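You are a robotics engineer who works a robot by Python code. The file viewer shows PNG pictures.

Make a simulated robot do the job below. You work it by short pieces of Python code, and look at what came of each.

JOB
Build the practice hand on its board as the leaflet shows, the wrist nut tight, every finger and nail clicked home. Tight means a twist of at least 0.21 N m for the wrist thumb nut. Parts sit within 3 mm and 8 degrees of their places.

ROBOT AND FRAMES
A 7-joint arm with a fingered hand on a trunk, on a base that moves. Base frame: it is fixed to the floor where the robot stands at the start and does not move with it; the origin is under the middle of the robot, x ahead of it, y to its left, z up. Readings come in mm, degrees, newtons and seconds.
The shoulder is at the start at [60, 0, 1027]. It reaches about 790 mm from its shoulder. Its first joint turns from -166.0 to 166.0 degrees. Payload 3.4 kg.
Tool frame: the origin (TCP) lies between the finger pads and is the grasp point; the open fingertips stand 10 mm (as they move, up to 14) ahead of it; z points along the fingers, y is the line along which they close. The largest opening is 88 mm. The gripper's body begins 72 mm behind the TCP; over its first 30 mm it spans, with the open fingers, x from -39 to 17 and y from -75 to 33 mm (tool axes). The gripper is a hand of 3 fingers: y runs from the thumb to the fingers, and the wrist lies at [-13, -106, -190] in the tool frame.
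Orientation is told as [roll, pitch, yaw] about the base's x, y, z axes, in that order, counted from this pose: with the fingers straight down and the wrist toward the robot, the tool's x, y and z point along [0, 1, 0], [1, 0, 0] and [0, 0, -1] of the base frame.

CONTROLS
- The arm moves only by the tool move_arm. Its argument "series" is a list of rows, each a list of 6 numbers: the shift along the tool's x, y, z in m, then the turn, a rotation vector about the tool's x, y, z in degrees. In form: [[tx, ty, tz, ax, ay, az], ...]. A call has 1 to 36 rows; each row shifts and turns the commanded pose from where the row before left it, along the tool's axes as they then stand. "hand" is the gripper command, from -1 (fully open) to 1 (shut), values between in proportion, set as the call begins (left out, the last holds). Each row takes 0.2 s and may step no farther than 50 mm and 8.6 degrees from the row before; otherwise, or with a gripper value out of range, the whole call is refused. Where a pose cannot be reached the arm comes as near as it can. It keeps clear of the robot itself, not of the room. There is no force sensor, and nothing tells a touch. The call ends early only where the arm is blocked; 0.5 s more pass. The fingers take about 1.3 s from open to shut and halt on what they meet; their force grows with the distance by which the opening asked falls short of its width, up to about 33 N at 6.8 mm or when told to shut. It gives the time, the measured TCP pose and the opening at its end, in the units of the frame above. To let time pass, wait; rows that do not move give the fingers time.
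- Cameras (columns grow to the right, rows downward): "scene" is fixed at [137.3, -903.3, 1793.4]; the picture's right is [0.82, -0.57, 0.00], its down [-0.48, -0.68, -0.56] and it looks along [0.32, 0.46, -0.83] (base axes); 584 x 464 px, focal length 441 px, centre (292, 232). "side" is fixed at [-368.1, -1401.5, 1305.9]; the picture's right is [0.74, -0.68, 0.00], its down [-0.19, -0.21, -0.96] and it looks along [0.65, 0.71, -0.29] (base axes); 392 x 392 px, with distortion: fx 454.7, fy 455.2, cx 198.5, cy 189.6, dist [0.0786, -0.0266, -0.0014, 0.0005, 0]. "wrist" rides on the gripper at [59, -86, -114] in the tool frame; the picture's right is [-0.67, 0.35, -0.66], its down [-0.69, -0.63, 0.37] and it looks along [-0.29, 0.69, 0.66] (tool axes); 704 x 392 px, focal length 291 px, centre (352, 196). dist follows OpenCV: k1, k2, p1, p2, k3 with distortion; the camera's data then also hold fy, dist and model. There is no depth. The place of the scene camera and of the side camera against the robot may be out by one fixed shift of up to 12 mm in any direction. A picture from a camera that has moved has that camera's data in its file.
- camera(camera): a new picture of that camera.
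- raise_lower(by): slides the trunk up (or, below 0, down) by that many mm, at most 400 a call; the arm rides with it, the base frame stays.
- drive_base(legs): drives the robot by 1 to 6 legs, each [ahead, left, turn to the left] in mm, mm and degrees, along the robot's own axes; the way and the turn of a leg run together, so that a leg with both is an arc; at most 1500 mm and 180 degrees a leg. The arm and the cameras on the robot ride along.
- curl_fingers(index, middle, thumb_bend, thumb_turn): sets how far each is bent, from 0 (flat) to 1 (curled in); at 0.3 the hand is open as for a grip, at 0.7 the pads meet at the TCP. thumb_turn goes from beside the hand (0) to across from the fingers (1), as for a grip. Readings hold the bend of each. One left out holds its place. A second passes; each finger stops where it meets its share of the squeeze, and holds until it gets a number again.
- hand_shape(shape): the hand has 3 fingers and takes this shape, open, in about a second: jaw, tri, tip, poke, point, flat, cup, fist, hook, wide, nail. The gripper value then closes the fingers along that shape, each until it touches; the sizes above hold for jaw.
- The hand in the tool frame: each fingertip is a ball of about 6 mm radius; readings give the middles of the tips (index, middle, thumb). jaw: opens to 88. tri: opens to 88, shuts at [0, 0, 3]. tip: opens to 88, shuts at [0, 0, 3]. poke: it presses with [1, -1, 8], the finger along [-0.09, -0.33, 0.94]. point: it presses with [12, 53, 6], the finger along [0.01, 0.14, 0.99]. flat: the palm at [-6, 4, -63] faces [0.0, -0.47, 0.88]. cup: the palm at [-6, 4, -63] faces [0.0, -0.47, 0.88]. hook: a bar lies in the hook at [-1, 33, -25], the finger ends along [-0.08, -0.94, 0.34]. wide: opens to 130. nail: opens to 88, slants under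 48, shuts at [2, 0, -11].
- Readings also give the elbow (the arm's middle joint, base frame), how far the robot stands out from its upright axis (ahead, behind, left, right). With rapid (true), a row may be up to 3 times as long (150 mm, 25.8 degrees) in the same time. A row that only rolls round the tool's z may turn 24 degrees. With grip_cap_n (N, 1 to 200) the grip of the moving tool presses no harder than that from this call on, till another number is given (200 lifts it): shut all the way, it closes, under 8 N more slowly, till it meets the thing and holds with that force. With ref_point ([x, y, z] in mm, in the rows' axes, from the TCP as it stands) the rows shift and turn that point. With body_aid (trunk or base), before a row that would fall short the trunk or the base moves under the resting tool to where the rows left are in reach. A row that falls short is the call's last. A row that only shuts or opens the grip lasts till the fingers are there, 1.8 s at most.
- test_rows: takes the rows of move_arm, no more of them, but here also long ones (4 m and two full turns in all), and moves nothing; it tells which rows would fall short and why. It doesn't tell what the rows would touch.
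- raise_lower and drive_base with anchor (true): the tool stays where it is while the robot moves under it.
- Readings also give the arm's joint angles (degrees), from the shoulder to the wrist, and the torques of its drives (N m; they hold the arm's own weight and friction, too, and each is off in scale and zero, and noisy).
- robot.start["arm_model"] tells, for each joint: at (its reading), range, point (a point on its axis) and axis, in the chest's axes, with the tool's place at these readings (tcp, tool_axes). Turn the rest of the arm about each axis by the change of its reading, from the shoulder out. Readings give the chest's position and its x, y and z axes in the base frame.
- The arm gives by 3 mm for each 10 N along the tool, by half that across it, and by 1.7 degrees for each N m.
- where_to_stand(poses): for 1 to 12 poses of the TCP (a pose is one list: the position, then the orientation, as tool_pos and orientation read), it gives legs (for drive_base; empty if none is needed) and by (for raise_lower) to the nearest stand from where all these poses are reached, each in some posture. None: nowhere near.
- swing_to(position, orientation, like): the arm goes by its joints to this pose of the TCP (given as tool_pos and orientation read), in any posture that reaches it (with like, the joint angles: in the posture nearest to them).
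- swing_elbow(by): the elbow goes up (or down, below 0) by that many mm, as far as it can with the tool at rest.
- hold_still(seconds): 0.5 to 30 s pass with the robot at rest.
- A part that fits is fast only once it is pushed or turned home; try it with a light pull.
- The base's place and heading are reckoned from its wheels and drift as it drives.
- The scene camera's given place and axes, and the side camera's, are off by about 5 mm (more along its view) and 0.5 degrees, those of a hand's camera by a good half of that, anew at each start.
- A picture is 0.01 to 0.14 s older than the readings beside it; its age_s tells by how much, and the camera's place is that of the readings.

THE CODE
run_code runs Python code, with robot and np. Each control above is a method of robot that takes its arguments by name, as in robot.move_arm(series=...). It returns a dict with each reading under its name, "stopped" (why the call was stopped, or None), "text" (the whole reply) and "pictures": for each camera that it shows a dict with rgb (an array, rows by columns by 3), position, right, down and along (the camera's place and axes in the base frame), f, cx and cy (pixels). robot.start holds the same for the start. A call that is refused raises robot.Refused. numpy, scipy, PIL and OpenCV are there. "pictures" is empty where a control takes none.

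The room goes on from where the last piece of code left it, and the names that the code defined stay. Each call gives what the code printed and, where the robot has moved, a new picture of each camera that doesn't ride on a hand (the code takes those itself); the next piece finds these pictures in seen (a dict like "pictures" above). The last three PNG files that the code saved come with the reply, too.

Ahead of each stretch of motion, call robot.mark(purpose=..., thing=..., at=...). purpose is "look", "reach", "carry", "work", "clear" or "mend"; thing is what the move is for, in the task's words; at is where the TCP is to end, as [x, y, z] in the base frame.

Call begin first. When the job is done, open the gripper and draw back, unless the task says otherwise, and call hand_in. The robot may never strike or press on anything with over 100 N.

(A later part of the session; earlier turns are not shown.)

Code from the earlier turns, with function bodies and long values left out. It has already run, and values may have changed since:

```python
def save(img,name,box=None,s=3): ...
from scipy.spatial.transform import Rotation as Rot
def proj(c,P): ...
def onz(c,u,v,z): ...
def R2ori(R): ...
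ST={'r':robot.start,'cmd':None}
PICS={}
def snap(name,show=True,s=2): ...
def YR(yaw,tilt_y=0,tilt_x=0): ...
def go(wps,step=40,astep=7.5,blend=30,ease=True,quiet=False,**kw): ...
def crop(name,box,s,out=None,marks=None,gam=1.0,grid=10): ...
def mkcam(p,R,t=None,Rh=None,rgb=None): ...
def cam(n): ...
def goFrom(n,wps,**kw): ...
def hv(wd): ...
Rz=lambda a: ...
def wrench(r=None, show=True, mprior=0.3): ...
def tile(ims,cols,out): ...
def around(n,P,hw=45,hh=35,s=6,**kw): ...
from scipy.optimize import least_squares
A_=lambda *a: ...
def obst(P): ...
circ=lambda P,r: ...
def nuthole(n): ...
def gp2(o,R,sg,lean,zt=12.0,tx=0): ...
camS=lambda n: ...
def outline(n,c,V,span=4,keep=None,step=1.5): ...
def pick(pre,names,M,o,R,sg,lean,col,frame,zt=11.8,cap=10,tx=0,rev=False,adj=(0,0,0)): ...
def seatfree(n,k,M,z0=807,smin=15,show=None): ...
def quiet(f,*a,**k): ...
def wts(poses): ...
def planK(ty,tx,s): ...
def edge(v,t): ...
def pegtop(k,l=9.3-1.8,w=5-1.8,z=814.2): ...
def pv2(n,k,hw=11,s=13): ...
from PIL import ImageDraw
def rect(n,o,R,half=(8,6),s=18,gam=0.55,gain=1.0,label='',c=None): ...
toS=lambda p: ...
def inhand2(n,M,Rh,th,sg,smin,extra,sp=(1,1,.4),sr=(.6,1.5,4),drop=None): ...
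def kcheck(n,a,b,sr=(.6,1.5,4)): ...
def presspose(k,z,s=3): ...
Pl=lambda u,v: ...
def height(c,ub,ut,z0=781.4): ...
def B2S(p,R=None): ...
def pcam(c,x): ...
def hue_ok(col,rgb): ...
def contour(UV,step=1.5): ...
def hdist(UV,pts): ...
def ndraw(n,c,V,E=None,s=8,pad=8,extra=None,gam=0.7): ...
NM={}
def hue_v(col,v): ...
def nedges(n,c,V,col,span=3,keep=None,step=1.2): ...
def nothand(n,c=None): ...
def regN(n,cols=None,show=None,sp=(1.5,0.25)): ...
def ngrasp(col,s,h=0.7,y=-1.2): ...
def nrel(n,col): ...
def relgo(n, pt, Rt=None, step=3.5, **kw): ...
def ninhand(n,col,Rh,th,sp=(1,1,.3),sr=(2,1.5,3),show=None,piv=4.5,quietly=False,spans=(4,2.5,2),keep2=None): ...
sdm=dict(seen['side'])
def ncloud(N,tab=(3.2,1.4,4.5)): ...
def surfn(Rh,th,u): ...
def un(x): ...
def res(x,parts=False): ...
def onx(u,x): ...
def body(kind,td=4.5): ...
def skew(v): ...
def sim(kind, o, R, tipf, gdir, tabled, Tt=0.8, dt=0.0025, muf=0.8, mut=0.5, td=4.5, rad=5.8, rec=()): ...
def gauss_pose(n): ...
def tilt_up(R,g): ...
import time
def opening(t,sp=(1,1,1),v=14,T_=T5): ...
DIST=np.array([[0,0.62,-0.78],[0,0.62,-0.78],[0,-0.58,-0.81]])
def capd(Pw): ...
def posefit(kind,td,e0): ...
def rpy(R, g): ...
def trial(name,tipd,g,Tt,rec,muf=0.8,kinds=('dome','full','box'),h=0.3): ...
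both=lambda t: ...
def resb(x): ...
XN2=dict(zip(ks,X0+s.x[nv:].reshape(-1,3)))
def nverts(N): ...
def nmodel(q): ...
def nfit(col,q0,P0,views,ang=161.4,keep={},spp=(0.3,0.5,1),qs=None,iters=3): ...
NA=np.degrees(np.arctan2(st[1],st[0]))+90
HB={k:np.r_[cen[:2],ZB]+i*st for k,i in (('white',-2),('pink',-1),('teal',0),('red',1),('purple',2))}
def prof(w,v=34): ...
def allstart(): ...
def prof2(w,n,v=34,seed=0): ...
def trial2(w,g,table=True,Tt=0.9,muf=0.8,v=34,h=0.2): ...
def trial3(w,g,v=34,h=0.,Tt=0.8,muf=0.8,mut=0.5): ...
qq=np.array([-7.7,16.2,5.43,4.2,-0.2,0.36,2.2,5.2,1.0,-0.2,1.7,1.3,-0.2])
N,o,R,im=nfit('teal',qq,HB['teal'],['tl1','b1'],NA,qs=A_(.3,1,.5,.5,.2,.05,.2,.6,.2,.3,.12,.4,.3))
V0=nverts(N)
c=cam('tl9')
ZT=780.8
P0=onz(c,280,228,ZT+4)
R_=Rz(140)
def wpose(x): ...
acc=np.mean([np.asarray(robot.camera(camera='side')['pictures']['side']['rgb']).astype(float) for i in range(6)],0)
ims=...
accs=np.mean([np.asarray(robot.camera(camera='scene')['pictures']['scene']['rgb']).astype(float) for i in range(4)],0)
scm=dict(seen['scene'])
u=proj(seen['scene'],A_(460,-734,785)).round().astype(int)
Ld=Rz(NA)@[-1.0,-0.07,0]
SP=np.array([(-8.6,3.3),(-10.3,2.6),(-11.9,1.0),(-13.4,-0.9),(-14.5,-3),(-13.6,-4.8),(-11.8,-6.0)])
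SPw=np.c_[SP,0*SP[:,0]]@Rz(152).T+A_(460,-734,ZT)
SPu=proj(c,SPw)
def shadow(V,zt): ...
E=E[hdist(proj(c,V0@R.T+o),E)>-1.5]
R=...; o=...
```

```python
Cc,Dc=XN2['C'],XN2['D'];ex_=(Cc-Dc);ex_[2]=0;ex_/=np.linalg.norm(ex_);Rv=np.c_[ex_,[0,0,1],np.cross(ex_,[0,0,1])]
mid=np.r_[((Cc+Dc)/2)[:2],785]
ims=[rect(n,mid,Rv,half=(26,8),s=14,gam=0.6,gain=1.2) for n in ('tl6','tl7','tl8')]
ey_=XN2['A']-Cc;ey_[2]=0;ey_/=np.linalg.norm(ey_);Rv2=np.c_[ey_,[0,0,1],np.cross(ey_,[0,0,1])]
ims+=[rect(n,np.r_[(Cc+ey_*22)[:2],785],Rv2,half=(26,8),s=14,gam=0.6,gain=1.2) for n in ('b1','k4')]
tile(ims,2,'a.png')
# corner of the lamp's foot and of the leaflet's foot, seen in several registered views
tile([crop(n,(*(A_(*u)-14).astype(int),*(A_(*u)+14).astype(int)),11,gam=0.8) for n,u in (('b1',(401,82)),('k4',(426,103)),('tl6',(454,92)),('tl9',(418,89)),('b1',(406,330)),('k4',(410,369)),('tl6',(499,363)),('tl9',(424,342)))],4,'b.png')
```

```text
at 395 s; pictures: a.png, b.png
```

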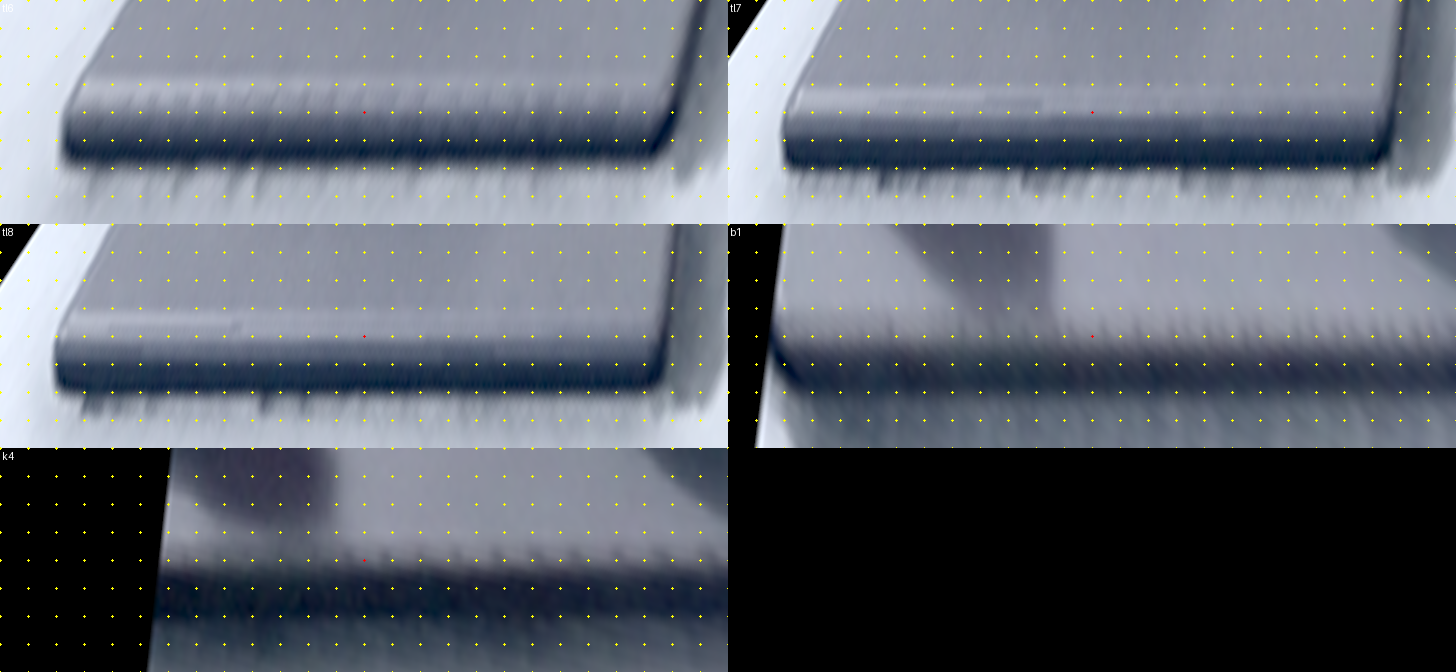

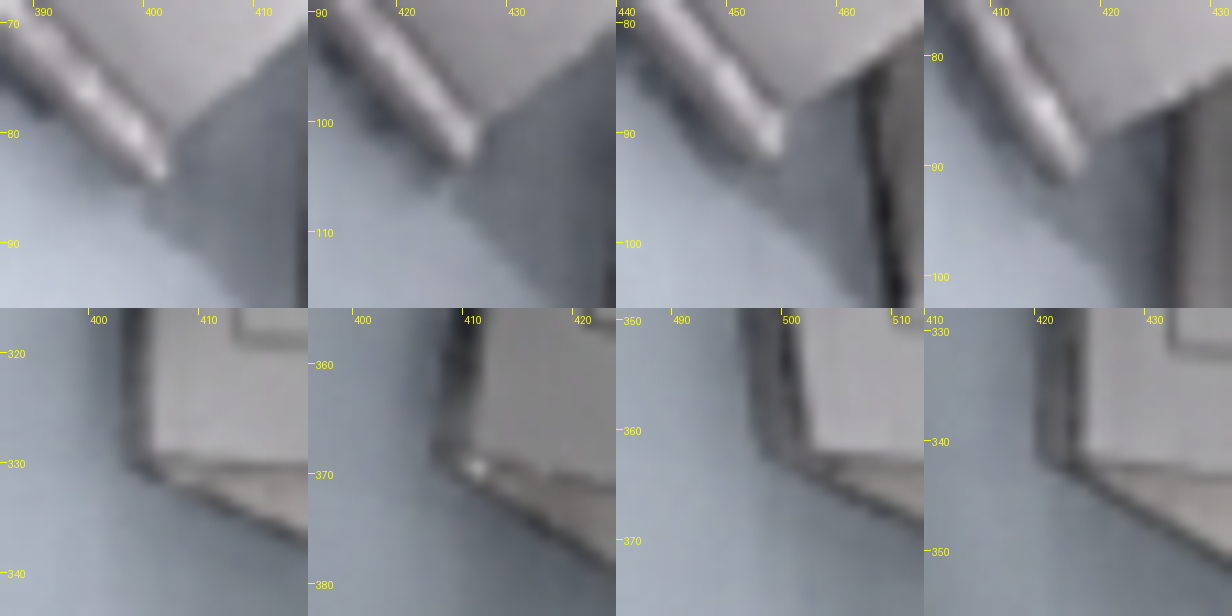

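```python
ZT=781.8
def body2(kind):
    N=NM['teal'][0];s=np.linspace(N['s'][0],N['s'][-1],30);f=lambda k:np.interp(s,N['s'],N[k]);a_,t_,e_,lo=f('a'),f('t'),f('e'),f('lo');ph=np.linspace(0,2*np.pi,40,endpoint=False);ex=np.where(np.sin(ph)>0,2/N['n'],1);td=4.1
    if kind=='full': e_=e_+1.0;lo=lo+0.2;ex=1+0*ph;td=3.6
    if kind=='box': s=np.linspace(-7.3,14.5,30);a_=5.1+0*s;t_=3.4+0*s;e_=1.7+0*s;lo=1.7+0*s;ex=0.25+0*ph;td=3.6
    cy=np.sign(np.cos(ph))*np.abs(np.cos(ph))**ex;cz=np.sign(np.sin(ph))*np.abs(np.sin(ph))**ex
    z=e_[:,None]+np.where(cz>0,(t_-e_)[:,None],lo[:,None])*cz;P=np.stack([s[:,None]+0*ph,a_[:,None]*cy,z],-1).reshape(-1,3)
    g=np.stack(np.meshgrid(np.linspace(-1,1,7)*3.3,np.array([-1,0,1])*1.3,-np.linspace(0.1,1,6)*td),-1).reshape(-1,3);g[:,:2]-=np.sign(g[:,:2])*np.clip(-g[:,2:3]-(td-1),0,1)*0.4
    return P.astype(np.float32),g.astype(np.float32),A_(2.6,0,1.1)
def sim2(kind,o,R,tipf,Tt,muf,mut,dist,dt=0.004,kp=1.6e6,rec=(),iters=10):
    # frame: x along the nail, y to the far side, z down, table at z=0; soft pads
    P,G,cm=body2(kind);P=P-cm.astype(np.float32);G=G-cm.astype(np.float32);B=len(o);x=o+R@cm;R=R.copy();v=np.zeros((B,3));w=np.zeros((B,3));Ii=np.diag(1/A_(9.,34,38));gd=A_(0,0,1)
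    grp=[np.nonzero((P[:,0]*a_>=0)&(P[:,1]*b_>=0))[0] for a_ in(1,-1) for b_ in(1,-1)];gg=[np.nonzero((G[:,0]*a_>0)&(G[:,1]*b_>0))[0] for a_ in(1,-1) for b_ in(1,-1)];ar=np.arange(B);snaps=[];lam=np.zeros((14,B,3));cfm=1/(dt*dt*kp)
    for k in range(int(round(Tt/dt))):
        t=k*dt;T0,T1=tipf(t),tipf(t+dt);C=[]
        for f in range(3):
            cl=np.einsum('bji,bj->bi',R,T0[:,f]-x).astype(np.float32);dl=np.einsum('bji,j->bi',R,dist[f]).astype(np.float32)
            for Q in (P,G):
                al=dl@Q.T-(dl*cl).sum(1)[:,None];d2=(Q*Q).sum(1)[None]-2*cl@Q.T+(cl*cl).sum(1)[:,None];h=np.clip(al,0,25);d2=d2-2*h*al+h*h;dm=d2.min(1,keepdims=True);wt=np.exp(-(d2-dm)/0.7);wt/=wt.sum(1,keepdims=True)
                r=np.einsum('bij,bj->bi',R,wt@Q);nv=x+r-(T0[:,f]+(wt*h).sum(1)[:,None]*dist[f]);dn=np.linalg.norm(nv,axis=1);C.append((r,nv/dn[:,None],np.sqrt(dm[:,0])-5.8,(T1[:,f]-T0[:,f])/dt,muf,cfm))
        gl=R[:,2].astype(np.float32)
        for Q,gs in ((P,grp),(G,gg)):
            hh=gl@Q.T
            for ix in gs:
                r=np.einsum('bij,bj->bi',R,Q[ix[hh[:,ix].argmax(1)]]);C.append((r,np.tile(-gd,(B,1)),-(x+r)[:,2],0*x,mut,cfm/10))
        Iw=R@Ii@R.transpose(0,2,1);v=v+9810*gd*dt;w*=0.97;act=[]
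        for j,(r,n,gap,vb,mu,cf) in enumerate(C):
            if gap.min()>0.8: lam[j]=0;continue
            S=skew(r);K=np.eye(3)-S@Iw@S;kn=np.einsum('bi,bij,bj->b',n,K,n);kt=np.trace(K,axis1=1,axis2=2)-kn;IS=Iw@S
            lam[j]*=(gap<0.1)[:,None];v=v+lam[j];w=w+np.einsum('bij,bj->bi',IS,lam[j]);act.append((j,S,IS,n,-gap/dt,vb,mu,kn,kt,cf))
        for it in range(iters):
            for j,S,IS,n,bias,vb,mu,kn,kt,cf in act:
                u=v-np.einsum('bij,bj->bi',S,w)-vb;un_=(u*n).sum(1);l0=(lam[j]*n).sum(1);ln=np.maximum(l0+(bias-un_-cf*l0)/(kn+cf),0)
                lt=lam[j]-l0[:,None]*n-(u-un_[:,None]*n)/kt[:,None];m=np.linalg.norm(lt,axis=1);lt*=np.minimum(1,mu*ln/(m+1e-9))[:,None];dl=ln[:,None]*n+lt-lam[j];lam[j]+=dl;v=v+dl;w=w+np.einsum('bij,bj->bi',IS,dl)
        v=np.clip(v,-400,400);w=np.clip(w,-80,80);x=x+v*dt;R=Rot.from_rotvec(w*dt).as_matrix()@R
        if any(abs(t-q)<dt/2 for q in rec): snaps.append((x-R@cm,R.copy()))
    return snaps+[(x-R@cm,R)]
REST={}
for kind in ('dome','full','box'):
    R_=np.diag([1,-1,-1.])@Rot.from_euler('x',-42,degrees=True).as_matrix();P,G,_=body2(kind);z=(np.r_[P,G]@R_.T)[:,2].max()
    o_,Rr_=sim2(kind,A_(0,0,-z)[None],R_[None],lambda t:np.full((1,3,3),-50.),0.4,A_(1),A_(1),DIST)[-1];REST[kind]=(o_[0]*[0,0,1],Rr_[0]);print(kind,o_.round(1),rpy(Rr_,[0,0,1]).round(1))
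def scenario(keys,n=24,sd=(0.7,0.5,0.5),kinds=('dome','full','box'),rec=(),tilt=0,name='',verbose=True):
    # keys: (time, finger y, finger height, thumb y, thumb height); fingers at s=8.5,-6, thumb at 3.5
    K=np.array(keys,float);r_=np.random.default_rng(1);err=r_.normal(0,1,(n,1,3))*sd+r_.normal(0,0.25,(n,3,3));muf=r_.uniform(0.6,1.2,n);mut=r_.uniform(0.35,1.0,n);out=[]
    def tipf(t):
        fy,fh,ty,th=[np.interp(t,K[:,0],K[:,i]) for i in range(1,5)];return np.array([[8.5,fy,-fh],[-6,fy,-fh],[3.5,ty,-th]])+err
    dist=DIST@Rot.from_euler('x',-tilt,degrees=True).as_matrix().T;s=name
    for kind in kinds:
        o_,R_=REST[kind];S=sim2(kind,np.tile(o_,(n,1)),np.tile(R_,(n,1,1)),tipf,K[-1,0],muf,mut,dist,rec=rec);e=rpy(S[-1][1],[0,0,1]);held=S[-1][0][:,2]<-7.5
        s+='\n   %s '%kind+' '.join('r%s y%.1f'%(np.percentile(rpy(R__,[0,0,1])[:,0],[10,50,90]).round().astype(int).tolist(),np.median(o__[:,1])) for o__,R__ in S[:-1])+' | held %.2f good %.2f back %.2f'%(held.mean(),(held&(np.abs(e[:,0])<22)&(np.abs(e[:,1])<15)).mean(),((np.abs(e[:,0])>100)&~held).mean())+(' roll %s'%np.percentile(e[held,0],[10,50,90]).round().tolist() if held.any() else '');out.append((held,e,muf,mut))
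    if verbose: print(s)
    return out
t0=time.time()
scenario([(0,12,10.5,-12,6.3),(0.5,7.3,10.2,-8.0,6.1),(0.6,7.3,10.2,-8.0,6.1),(0.9,7.3,17.2,-8.0,13.1),(1.1,7.3,17.2,-8.0,13.1)],rec=(0.55,),name='tilted pinch');print(time.time()-t0)
scenario([(0,7,14,-14,14),(0.25,7,10.6,-14,10.6),(0.6,9.2,8.4,-12,8.4),(0.9,9.6,6.3,-11.5,6.3),(1.4,9.6,6.3,-7.5,6.3),(1.5,9.6,6.3,-7.5,6.3),(1.8,9.6,13,-7.5,13),(1.9,9.6,13,-7.5,13)],rec=(0.25,0.6,0.9,1.45),name='press edge')
```

```text
dome [[ 0.1  0.3 -3.9]] [[-37.9   1.4   0.7]]
full [[ 0.1  0.  -3.4]] [[-41.3   1.4  -0. ]]
box [[ 0.  -0.2 -3.2]] [[-43.9  -0.   -1.1]]
tilted pinch
   dome  | held 0.50 good 0.00 back 0.00 roll [-41.0, -27.0, -21.0]
   full  | held 0.04 good 0.00 back 0.00 roll [-34.0, -34.0, -34.0]
   box  | held 0.00 good 0.00 back 0.00
8.427482604980469
press edge
   dome r[-38, 14, 38] y-1.4 r[-30, 15, 38] y-0.9 | held 0.92 good 0.12 back 0.00 roll [-22.0, 56.0, 63.0]
   full r[-41, -39, 25] y-1.5 r[-41, -33, 38] y-1.1 | held 0.79 good 0.00 back 0.00 roll [-65.0, -53.0, 61.0]
   box r[-44, -44, -32] y-1.1 r[-44, -44, -12] y-1.3 | held 0.17 good 0.00 back 0.00 roll [-15.0, -6.0, 2.0]
at 395 s; pictures: none, as the robot has not moved
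```

```python
import inspect
print(list(PICS.keys())[-40:])
c=cam('tl9')
save(PICS['tl9']['rgb'],'a.png',s=2)
around('tl9',A_(459.9,-734.1,785.7),60,45,8).save('b.png')
```

```text
['b1', 'b2', 'b3', 'b4', 'b5', 'b6', 'b7', 'b8', 'b9', 'b10', 'b11', 'b12', 'b12p', 'b13', 'b14', 'b15', 'k0', 'k1', 'k2', 'k3', 'k4', 'k5', 'k6', 'k7', 'k8', 'k9', 'k10', 'k11', 'k11p', 'k12', 'tl0', 'tl1', 'tl2', 'tl3', 'tl4', 'tl5', 'tl6', 'tl7', 'tl8', 'tl9']
at 395 s; pictures: a.png, b.png
```

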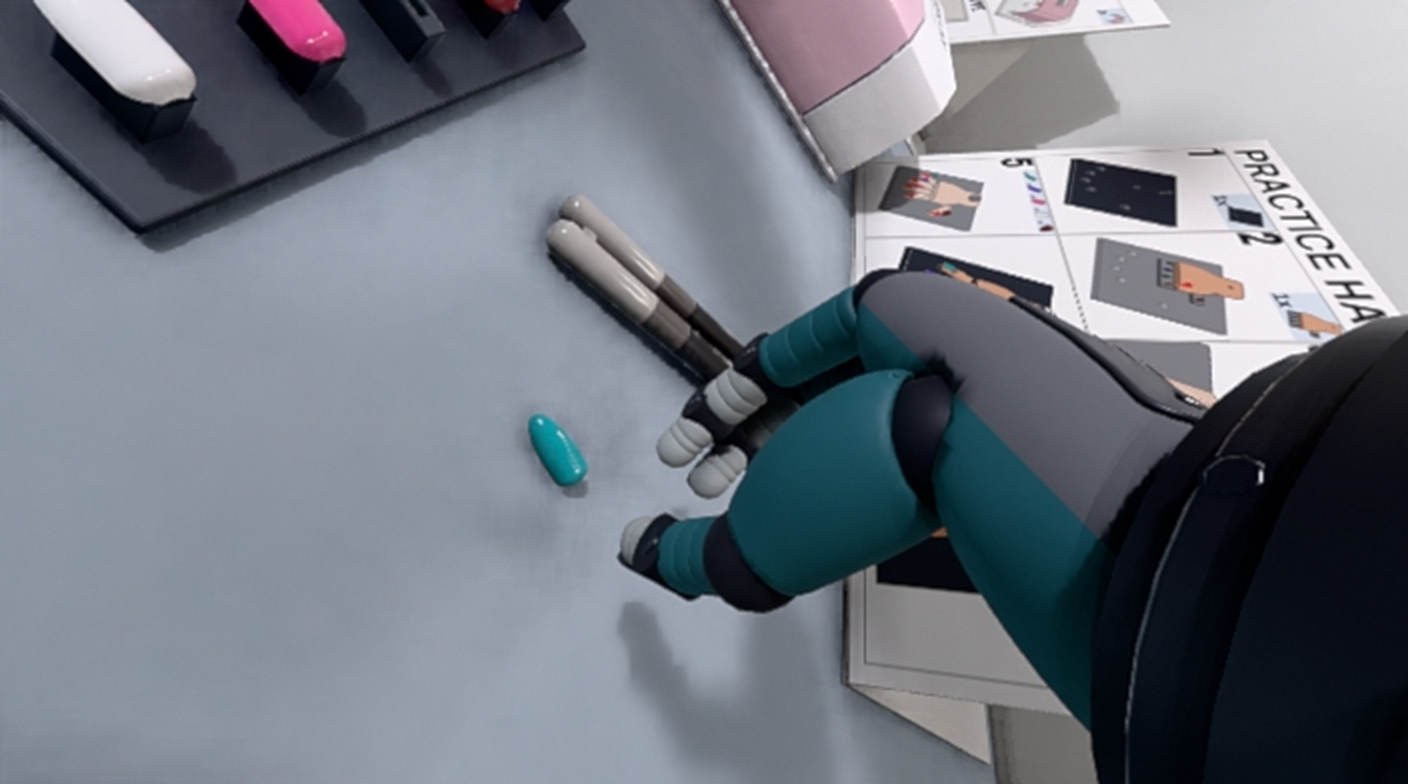

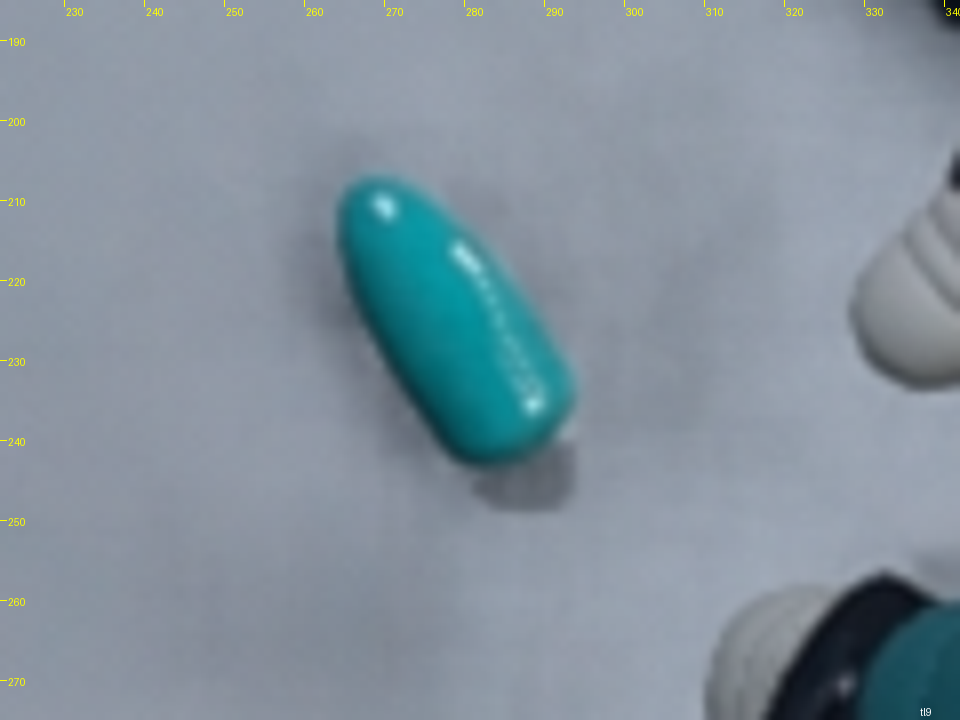

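```python
ims=[]
for n in ['tl1','tl2','tl3','tl4','tl5','tl6','tl7','tl8']:
    ims.append(crop(n,(280,195,380,295),5,gam=0.75))
    ImageDraw.Draw(ims[-1]).text((430,480),n,fill=(255,255,0))
    print(n,cam(n)['tp'].round(1),PICS[n]['width'],PICS[n]['tips'].tolist())
tile(ims[:4],2,'a.png');tile(ims[4:],2,'b.png')
print(DIST)
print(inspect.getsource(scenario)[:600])
```

```text
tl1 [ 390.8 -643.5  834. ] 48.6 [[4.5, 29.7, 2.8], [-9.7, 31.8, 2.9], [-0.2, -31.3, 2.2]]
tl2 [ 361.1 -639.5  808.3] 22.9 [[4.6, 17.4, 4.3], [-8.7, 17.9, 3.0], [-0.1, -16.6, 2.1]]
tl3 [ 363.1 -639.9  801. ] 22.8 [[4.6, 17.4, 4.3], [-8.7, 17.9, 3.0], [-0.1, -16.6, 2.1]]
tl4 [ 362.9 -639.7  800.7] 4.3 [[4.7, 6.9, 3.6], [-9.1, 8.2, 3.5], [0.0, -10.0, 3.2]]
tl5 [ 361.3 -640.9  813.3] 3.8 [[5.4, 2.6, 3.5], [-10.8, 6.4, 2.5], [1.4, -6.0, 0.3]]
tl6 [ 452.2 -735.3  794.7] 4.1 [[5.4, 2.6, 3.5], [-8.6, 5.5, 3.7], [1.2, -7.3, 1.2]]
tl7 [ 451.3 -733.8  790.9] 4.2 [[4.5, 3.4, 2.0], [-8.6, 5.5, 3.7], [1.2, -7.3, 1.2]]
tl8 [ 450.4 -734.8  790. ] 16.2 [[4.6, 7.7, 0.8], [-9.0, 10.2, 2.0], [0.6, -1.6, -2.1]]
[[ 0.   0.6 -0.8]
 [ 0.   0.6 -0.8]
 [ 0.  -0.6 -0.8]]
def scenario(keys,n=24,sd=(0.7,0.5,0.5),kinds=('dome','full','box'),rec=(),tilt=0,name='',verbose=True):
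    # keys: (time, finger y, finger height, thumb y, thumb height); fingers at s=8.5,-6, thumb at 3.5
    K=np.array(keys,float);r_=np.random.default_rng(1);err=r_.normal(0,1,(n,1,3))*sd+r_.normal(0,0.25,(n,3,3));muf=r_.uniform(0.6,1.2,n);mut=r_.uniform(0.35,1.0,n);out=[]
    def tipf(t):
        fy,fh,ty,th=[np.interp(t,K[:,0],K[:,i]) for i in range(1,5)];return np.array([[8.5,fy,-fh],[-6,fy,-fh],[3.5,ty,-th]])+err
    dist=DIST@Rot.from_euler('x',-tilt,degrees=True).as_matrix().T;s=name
at 395 s; pictures: a.png, b.png
```

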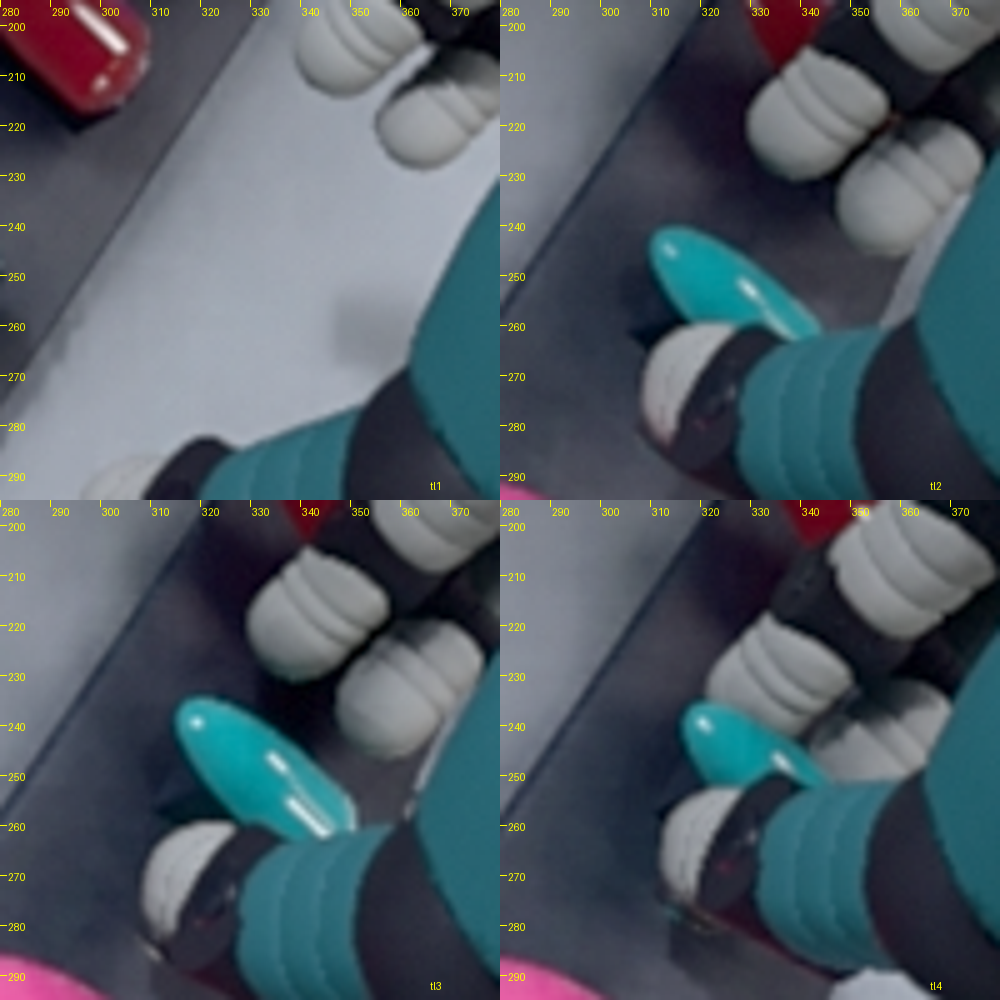

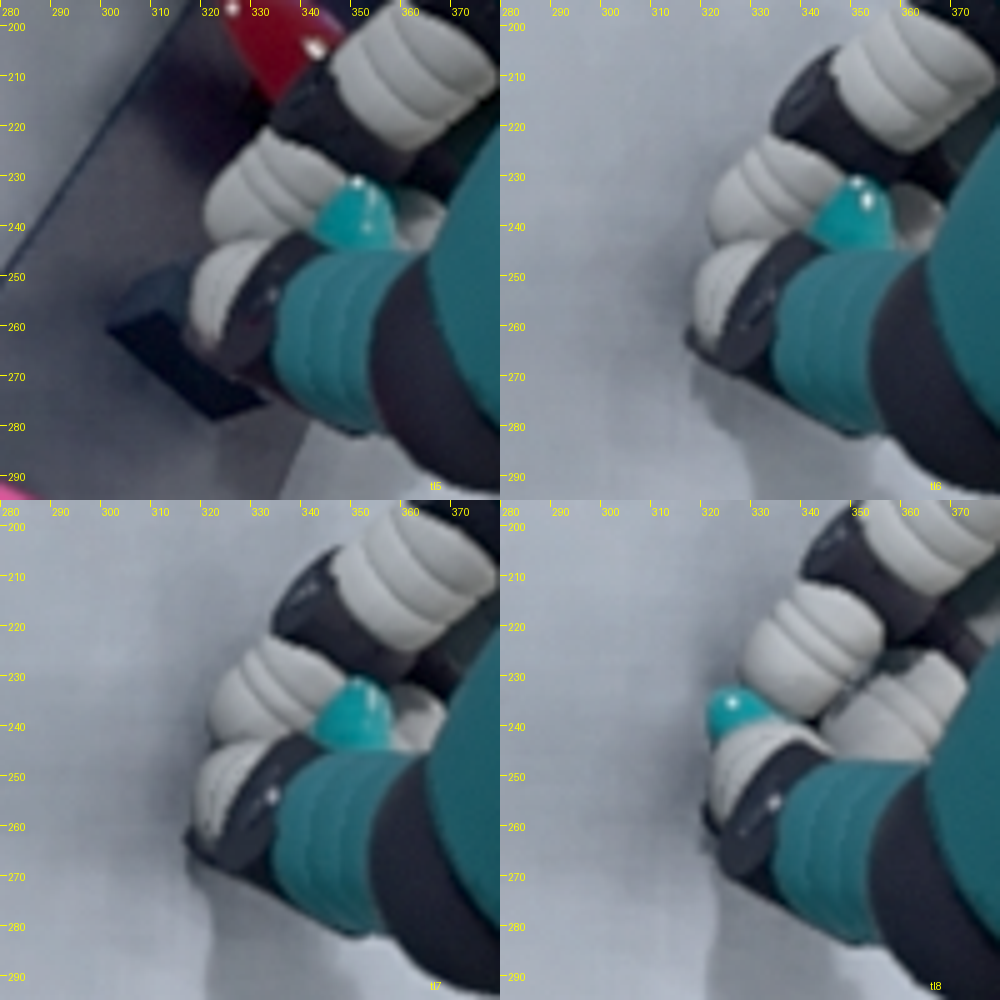

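```python
def scen2(keys,n=24,sd=(0.7,0.6,0.5),kinds=('dome','full','box'),rec=(),ss=(9,-4.5,4.5),name='',init=None,kp=1.0e6):
    K=np.array(keys,float);r_=np.random.default_rng(1);err=r_.normal(0,1,(n,1,3))*sd+r_.normal(0,0.25,(n,3,3));muf=r_.uniform(0.7,1.3,n);mut=r_.uniform(0.35,1.0,n);out=[]
    def tipf(t):
        fy,fh,ty,th=[np.interp(t,K[:,0],K[:,i]) for i in range(1,5)];return np.array([[ss[0],fy,-fh],[ss[1],fy,-fh],[ss[2],ty,-th]])+err
    s=name
    for kind in kinds:
        o_,R_=(init or REST)[kind];S=sim2(kind,np.tile(o_,(n,1)),np.tile(R_,(n,1,1)),tipf,K[-1,0],muf,mut,DIST,rec=rec,kp=kp)
        s+='\n   %s '%kind+' '.join('r%s p%.0f y%.1f z%.1f'%(np.percentile(rpy(R__,[0,0,1])[:,0],[10,50,90]).round().astype(int).tolist(),np.median(rpy(R__,[0,0,1])[:,1]),np.median(o__[:,1]),-np.median(o__[:,2])) for o__,R__ in S)+' up %.2f'%(np.abs(rpy(S[-1][1],[0,0,1])[:,0])<15).mean();out.append(S)
    print(s);return out
for kind in REST:
    P,G,cm=body2(kind);o_,R_=REST[kind];W=P@R_.T+o_;i=W[:,2].argmin();print(kind,'top',W[i].round(1),'edges y',W[:,1].min().round(1),W[:,1].max().round(1))
for y0,h0,dy,dh in [(0,13.3,6,-0.5),(1.5,13.3,6,-1.2)]:
    scen2([(0,y0,17,-25,17),(0.3,y0,h0,-25,17),(0.6,y0+dy/2,h0+dh/3,-25,17),(0.9,y0+dy,h0+dh,-25,17),(1.2,y0+dy,h0+dh+3,-25,17),(1.5,y0+dy,19,-25,17)],rec=(0.3,0.6,0.9),name=str((y0,h0,dy,dh)))
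```

```text
dome top [-2.6  1.2 -8.5] edges y -4.9 4.7
full top [-2.6  1.4 -8.6] edges y -5.3 3.8
box top [14.5  1.7 -8.9] edges y -5.9 3.6
(0, 13.3, 6, -0.5)
   dome r[-38, -37, -37] p-0 y0.4 z3.8 r[-36, -33, -29] p-0 y1.8 z3.9 r[-35, -13, -7] p-0 y3.1 z4.1 r[-38, 0, 0] p1 y2.9 z4.1 up 0.54
   full r[-41, -40, -40] p-0 y0.4 z3.3 r[-39, -31, -27] p-0 y1.9 z3.5 r[-24, -13, -7] p-0 y3.2 z3.6 r[-41, -41, 0] p1 y1.7 z3.4 up 0.38
   box r[-44, -43, -42] p0 y0.9 z3.2 r[-43, -39, -23] p0 y3.2 z3.3 r[-42, -25, 1] p0 y4.6 z3.6 r[-44, -44, 0] p0 y3.1 z3.2 up 0.33
(1.5, 13.3, 6, -1.2)
   dome r[-38, -37, -37] p-0 y0.3 z3.8 r[-36, -34, -29] p-0 y1.7 z3.9 r[-34, -18, -6] p1 y2.8 z4.1 r[-38, -38, 0] p1 y2.0 z3.9 up 0.42
   full r[-41, -41, -40] p-0 y0.5 z3.3 r[-39, -34, -30] p-0 y1.7 z3.4 r[-34, -15, 15] p2 y2.7 z3.7 r[-41, -41, 0] p1 y1.7 z3.4 up 0.29
   box r[-44, -44, -43] p-0 y1.1 z3.2 r[-43, -40, -33] p1 y2.8 z3.2 r[-42, -25, -1] p2 y4.2 z3.6 r[-44, -44, 31] p0 y1.9 z3.2 up 0.21
at 395 s; pictures: none, as the robot has not moved
```

```python
for y0,h0,dy,dh in [(-1,13.0,8.5,-0.3),(0,12.7,8,-0.5),(-2,12.3,9,0)]:
    scen2([(0,y0,17,-25,17),(0.3,y0,h0,-25,17),(0.6,y0+dy/2,h0+dh/3,-25,17),(0.9,y0+dy,h0+dh,-25,17),(1.2,y0+dy,h0+dh+3,-25,17),(1.5,y0+dy,19,-25,17)],rec=(0.6,0.75,0.9),name=str((y0,h0,dy,dh)))
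```

```text
(-1, 13.0, 8.5, -0.3)
   dome r[-34, -28, -24] p-0 y2.7 z4.0 r[-25, -1, 2] p0 y4.5 z4.1 r[0, 0, 0] p8 y4.8 z4.4 up 0.83
   full r[-36, -23, -19] p-0 y2.7 z3.6 r[-13, 0, 6] p0 y4.6 z3.6 r[-29, 0, 0] p15 y4.3 z4.2 up 0.88
   box r[-43, -15, -7] p0 y3.1 z3.7 r[-25, 0, 16] p0 y4.0 z3.6 r[-44, 0, 44] p-0 y4.0 z3.6 up 0.67
(0, 12.7, 8, -0.5)
   dome r[-36, -35, -30] p-0 y2.7 z3.7 r[-31, -12, 0] p0 y4.1 z4.1 r[-38, 0, 0] p1 y4.2 z4.1 up 0.62
   full r[-39, -38, -28] p-0 y2.9 z3.3 r[-34, -12, -3] p1 y4.4 z3.6 r[-41, 0, 0] p1 y3.5 z3.6 up 0.54
   box r[-43, -42, -15] p0 y4.7 z3.2 r[-42, -22, 9] p0 y7.4 z3.6 r[-44, -44, 31] p0 y5.9 z3.2 up 0.29
(-2, 12.3, 9, 0)
   dome r[-36, -34, -30] p-0 y3.5 z3.7 r[-34, -12, -2] p-0 y5.6 z4.0 r[-38, 0, 0] p15 y5.7 z4.7 up 0.79
   full r[-39, -28, -21] p-0 y3.5 z3.5 r[-37, -4, 0] p0 y5.5 z3.5 r[-41, 0, 0] p1 y5.4 z3.6 up 0.62
   box r[-16, -11, -3] p0 y3.2 z3.7 r[4, 16, 20] p1 y5.3 z3.7 r[0, 44, 44] p0 y6.8 z3.2 up 0.29
at 395 s; pictures: none, as the robot has not moved
```

```python
TO=A_(459.9,-734.1,785.7);TA_=152.3
def tpose(s,y,h,o=None,a=None,ty=0):
    # TCP pose for tool origin over (s,y) of the lying nail, ball centres h above the table
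    o=TO if o is None else o;a=TA_ if a is None else a
    return np.r_[o[:2],ZT+h+3.6]+Rz(a)@[s,-y,0],YR(a-90,ty)
tp,tR=tpose(4.5,-1-17.6,21)
print(tp,R2ori(tR))
c=mkcam(tp,tR);print({k:proj(c,NM[k][1]).round() for k in NM},proj(c,TO).round())
robot.mark(purpose='mend',thing='teal nail',at=[float(x) for x in tpose(4.5,-18.6,13)[0]])
c=cam('tl9');print(c['tp'],ST['cmd'][0])
goFrom('tl9',[(tp+[3,-1,5],YR(TA_-90+1,1)),(tp,tR)],step=12,astep=4,blend=6,hand=hv(22.5))
snap('tl10');regN('tl10',show='b.png')
```

```text
[ 447.3 -748.5  806.4] [ 0.   0.  62.3]
{'teal': array([220.,  40.]), 'pink': array([179.,  69.]), 'red': array([250.,  18.]), 'purple': array([273.,   1.]), 'white': array([121., 110.])} [333. 238.]
[ 474.5 -744.6  818.5] [ 473.5 -745.4  818.8]
t 396.2 pos [448.7, -749.0, 806.2] ori [0.0, -0.1, 62.6] w 21.5 stop None | cmd [ 447.3 -748.5  806.4] [ 0.   0.  62.3]
   q [68.5, 46.3, 12.4, 86.9, 24.0, 69.6, -133.6] tq [-0.01, -10.68, 1.01, -3.99, 0.25, 0.3, -0.05] chest [114.6, -452.9, 1023.4]
tl10 regN [-1.34 -0.19  0.96 -0.01 -0.23 -0.11] tp [ 446.79 -748.02  807.29] {'pink': (152, 0.26), 'white': (154, 0.25), 'red': (64, 0.24), 'purple': (21, 0.72)}
at 396 s; pictures: scene, side, tl10.png, b.png
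```

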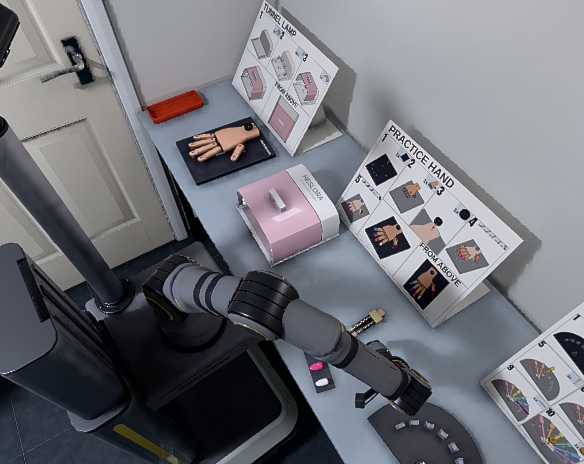

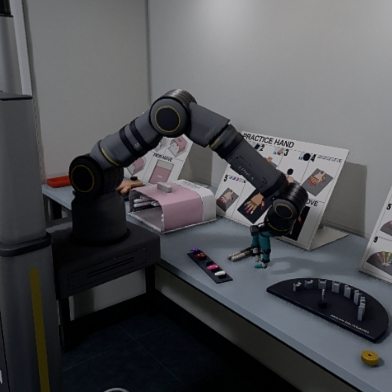

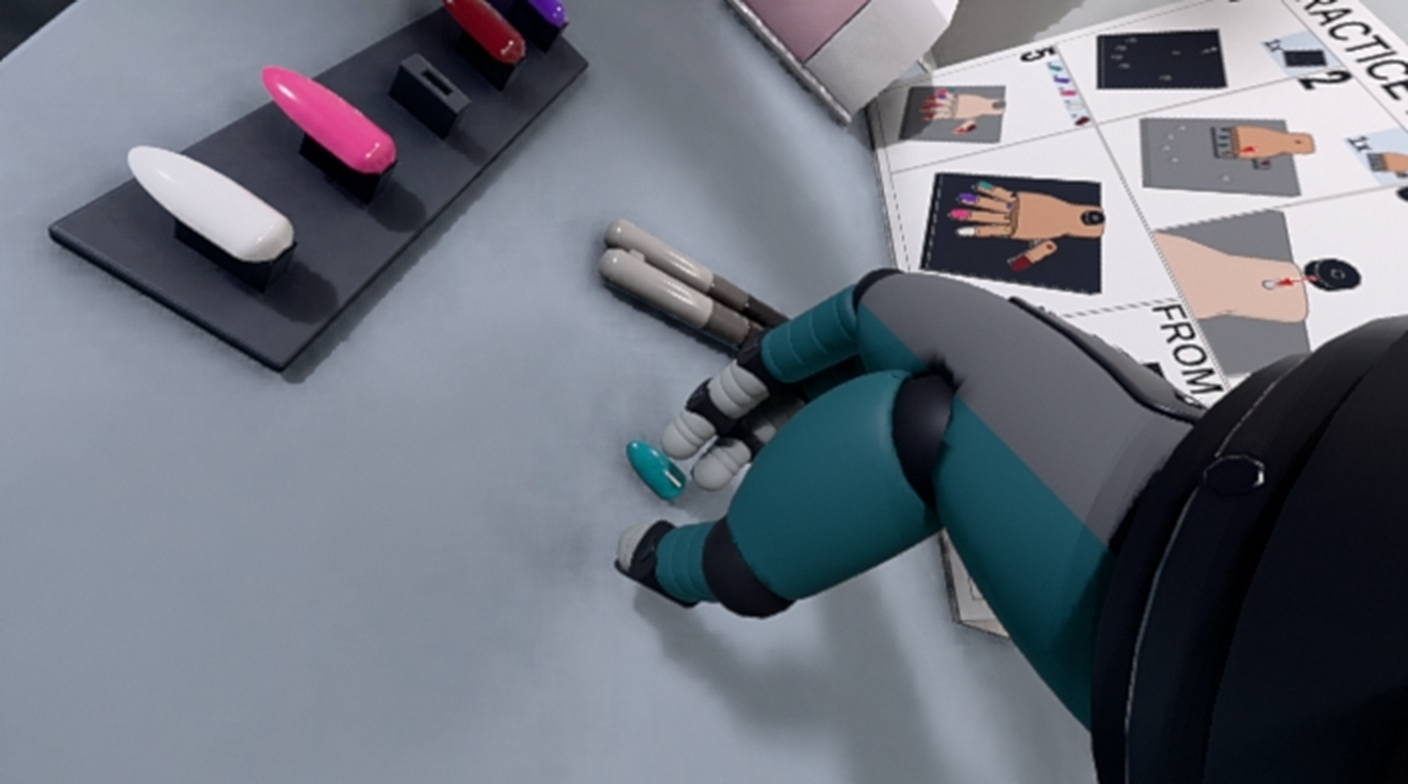

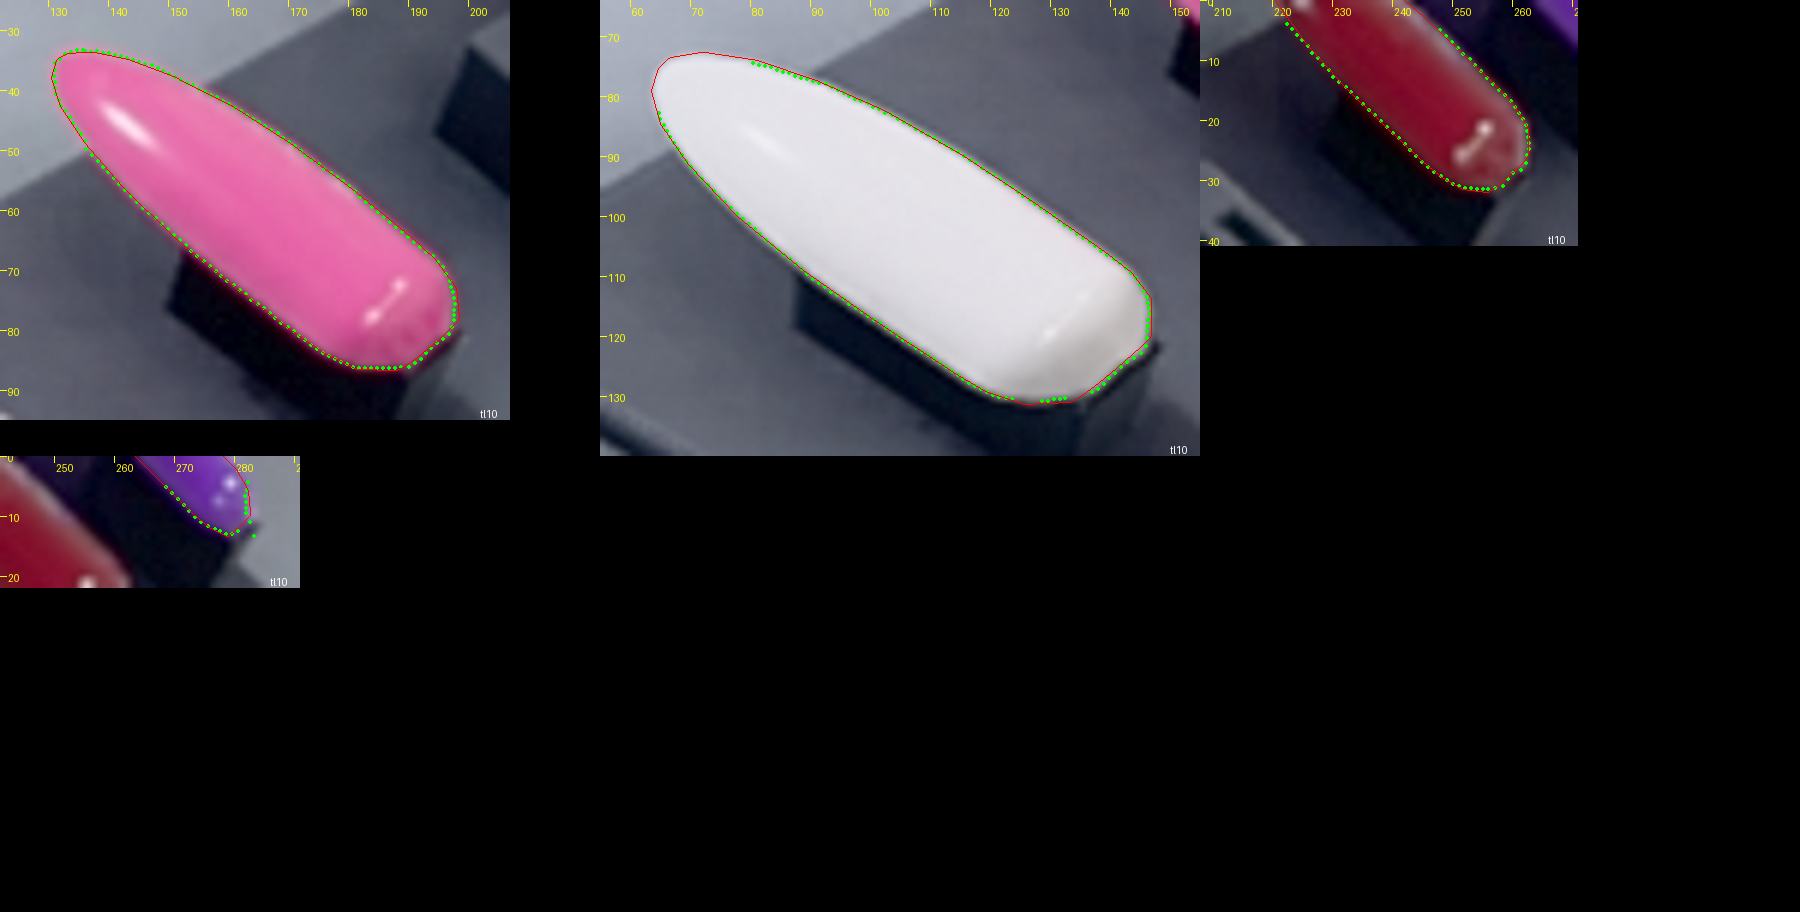

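```python
def nR(a,p,r): return Rz(a)@Rot.from_euler('yx',[p,r],degrees=True).as_matrix()
def tfit(views,o0,e0,sp=(2,2,0.5),sr=(4,4,15),col='teal',show=None,spans=(4,2.5,2),hand=True):
    # e0: yaw, pitch (tip down +), roll (negative: dome to the left/near side)
    V0=nverts(NM[col][0]);x=np.zeros(7);kp={n:(nothand(n) if hand else None) for n in views};o0=np.array(o0,float);e0=np.array(e0,float)
    def un(x): return o0+x[:3],nR(*(e0+x[3:6]))
    for span in spans:
        o,R=un(x);E={n:nedges(n,cam(n),V0@R.T+o,col,span,keep=kp[n],step=1.0) for n in views}
        def res(x):
            o,R=un(x);return np.concatenate([(hdist(proj(cam(n),V0@R.T+o),E[n])-x[6])/0.5 for n in views]+[x[:3]/np.array(sp),x[3:6]/np.array(sr),[x[6]/0.15]])
        s=least_squares(res,x,loss='soft_l1',f_scale=1.5);x=s.x
    o,R=un(x);sd=np.sqrt(np.diag(np.linalg.inv(s.jac.T@s.jac)))
    with np.printoptions(precision=2): print(views,'o',o,'ypr',e0+x[3:6],'sd',sd[:6],'grow %.2f'%x[6],[(len(E[n]),round(float(np.sqrt(np.mean((hdist(proj(cam(n),V0@R.T+o),E[n])-x[6])**2))),2)) for n in views])
    if show: tile([ndraw(n,cam(n),V0@R.T+o,E[n],10,pad=14) for n in views],2,show)
    return o,e0+x[3:6]
print((nR(152.3,0,-40)[:,2]))
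o,e=tfit(['tl9','tl10'],TO,(152.3,0,-40),show='b.png')
o2,e2=tfit(['tl10'],TO,(152.3,0,-40))
o3,e3=tfit(['tl10'],TO,(152.3,0,0),sr=(4,4,30))
c=cam('tl10');W=PICS['tl10']['tips']@c['tR'].T+c['tp'];print(((W-np.r_[o[:2],ZT])@Rz(e[0])*[1,-1,1]).round(1))
```

```text
[-0.3 -0.6  0.8]
['tl9', 'tl10'] o [ 460.88 -733.2   783.98] ypr [149.99  -3.27 -46.89] sd [0.43 0.34 0.65 0.99 2.41 4.7 ] grow -0.25 [(84, 0.34), (62, 0.7)]
['tl10'] o [ 459.68 -733.8   785.54] ypr [150.25  -6.68 -45.26] sd [0.4  0.26 0.5  2.14 3.07 7.16] grow -0.21 [(64, 0.69)]
['tl10'] o [ 459.67 -733.62  785.57] ypr [154.69  -4.98 -22.35] sd [0.4  0.25 0.49 1.55 1.84 6.42] grow -0.18 [(65, 0.75)]
[[ 10.1  -3.3  22.2]
 [ -3.7  -2.9  20.9]
 [  4.  -37.6  23.5]]
at 396 s; pictures: b.png
```

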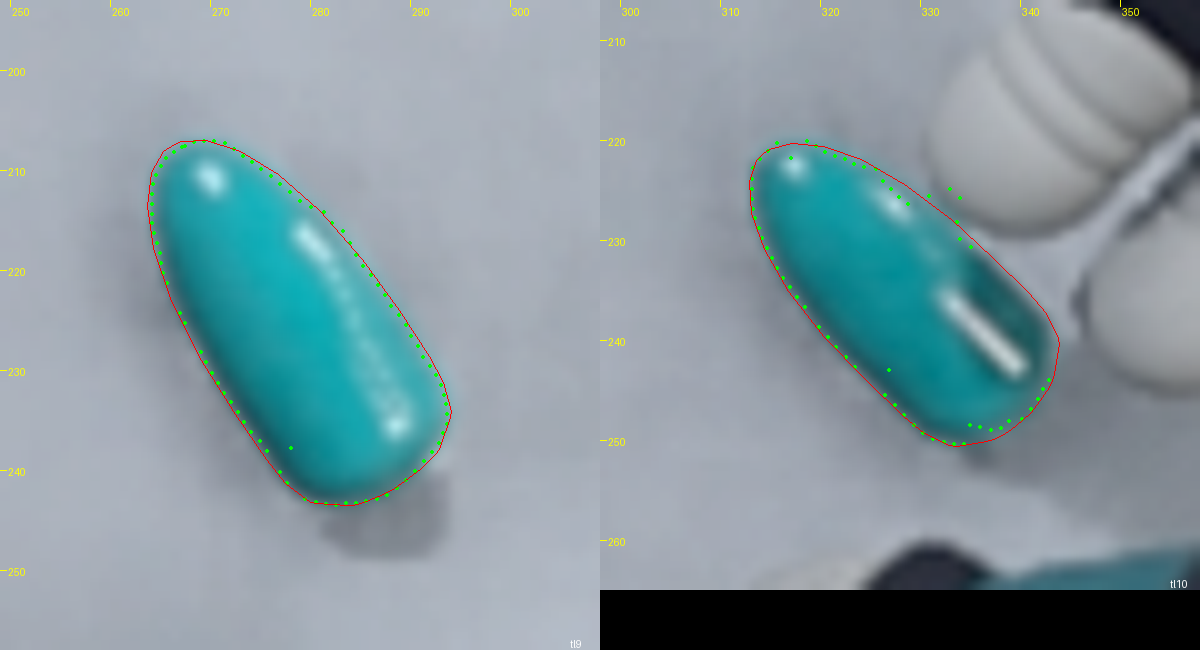

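```python
TO=A_(460.0,-733.7,785.4);TA_=151.8
def tips_on(n,o=None,a=None):
    c=cam(n);o=TO if o is None else o;a=TA_ if a is None else a
    W=PICS[n]['tips']@c['tR'].T+c['tp'];q=((W-np.r_[o[:2],ZT])@Rz(a)*[1,-1,1]);print(n,'tips (s, far, h)',q.round(1).tolist(),'tcp',((c['tp']-np.r_[o[:2],ZT])@Rz(a)*[1,-1,1]).round(1));return q
def tn(ds,dy,dh,step=2.5,**kw):
    p,R=ST['cmd'];return go([(p+Rz(TA_)@[ds,-dy,dh],R)],step=step,blend=step/2,**kw)
q=tips_on('tl10')
tn(0,-1-q[:2,1].mean(),13.3-q[:2,2].mean())
snap('tl11',False);regN('tl11');tips_on('tl11');wrench()
tfit(['tl11'],TO,(TA_,-2,-40),show='b.png')
crop('tl11',(290,195,380,285),9,'a.png',gam=0.8)
```

```text
tl10 tips (s, far, h) [[9.7, -2.1, 22.2], [-4.1, -2.2, 20.9], [4.6, -36.6, 23.5]] tcp [  4.9 -18.9  25.5]
t 397.5 pos [452.1, -747.3, 798.2] ori [0.0, -0.1, 62.6] w 21.5 stop None | cmd [ 447.8 -747.5  798.1] [ 0.   0.  62.3]
   q [68.2, 47.4, 12.5, 86.7, 24.0, 68.6, -133.9] tq [-0.56, -10.82, 1.12, -4.33, 0.26, 0.32, -0.01] chest [114.7, -453.0, 1023.4]
tl11 regN [-2.54  0.    0.32 -0.11 -0.22 -0.02] tp [ 448.1  -746.64  799.26] {'pink': (159, 0.24), 'white': (158, 0.3), 'red': (43, 0.27)}
tl11 tips (s, far, h) [[9.2, -0.3, 14.2], [-4.6, -0.3, 12.9], [4.1, -34.7, 15.5]] tcp [  4.4 -17.   17.5]
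   F [ 0.4  0.3 -0.7] Mz 0.01 +- 0.06 resid [-0.17  0.53  0.17  0.04  0.02 -0.01 -0.  ]
['tl11'] o [ 459.57 -733.55  785.27] ypr [155.67  -6.09 -10.14] sd [0.44 0.27 0.49 1.6  1.7  4.38] grow -0.12 [(50, 0.68)]
at 397 s; pictures: scene, side, b.png, a.png
```

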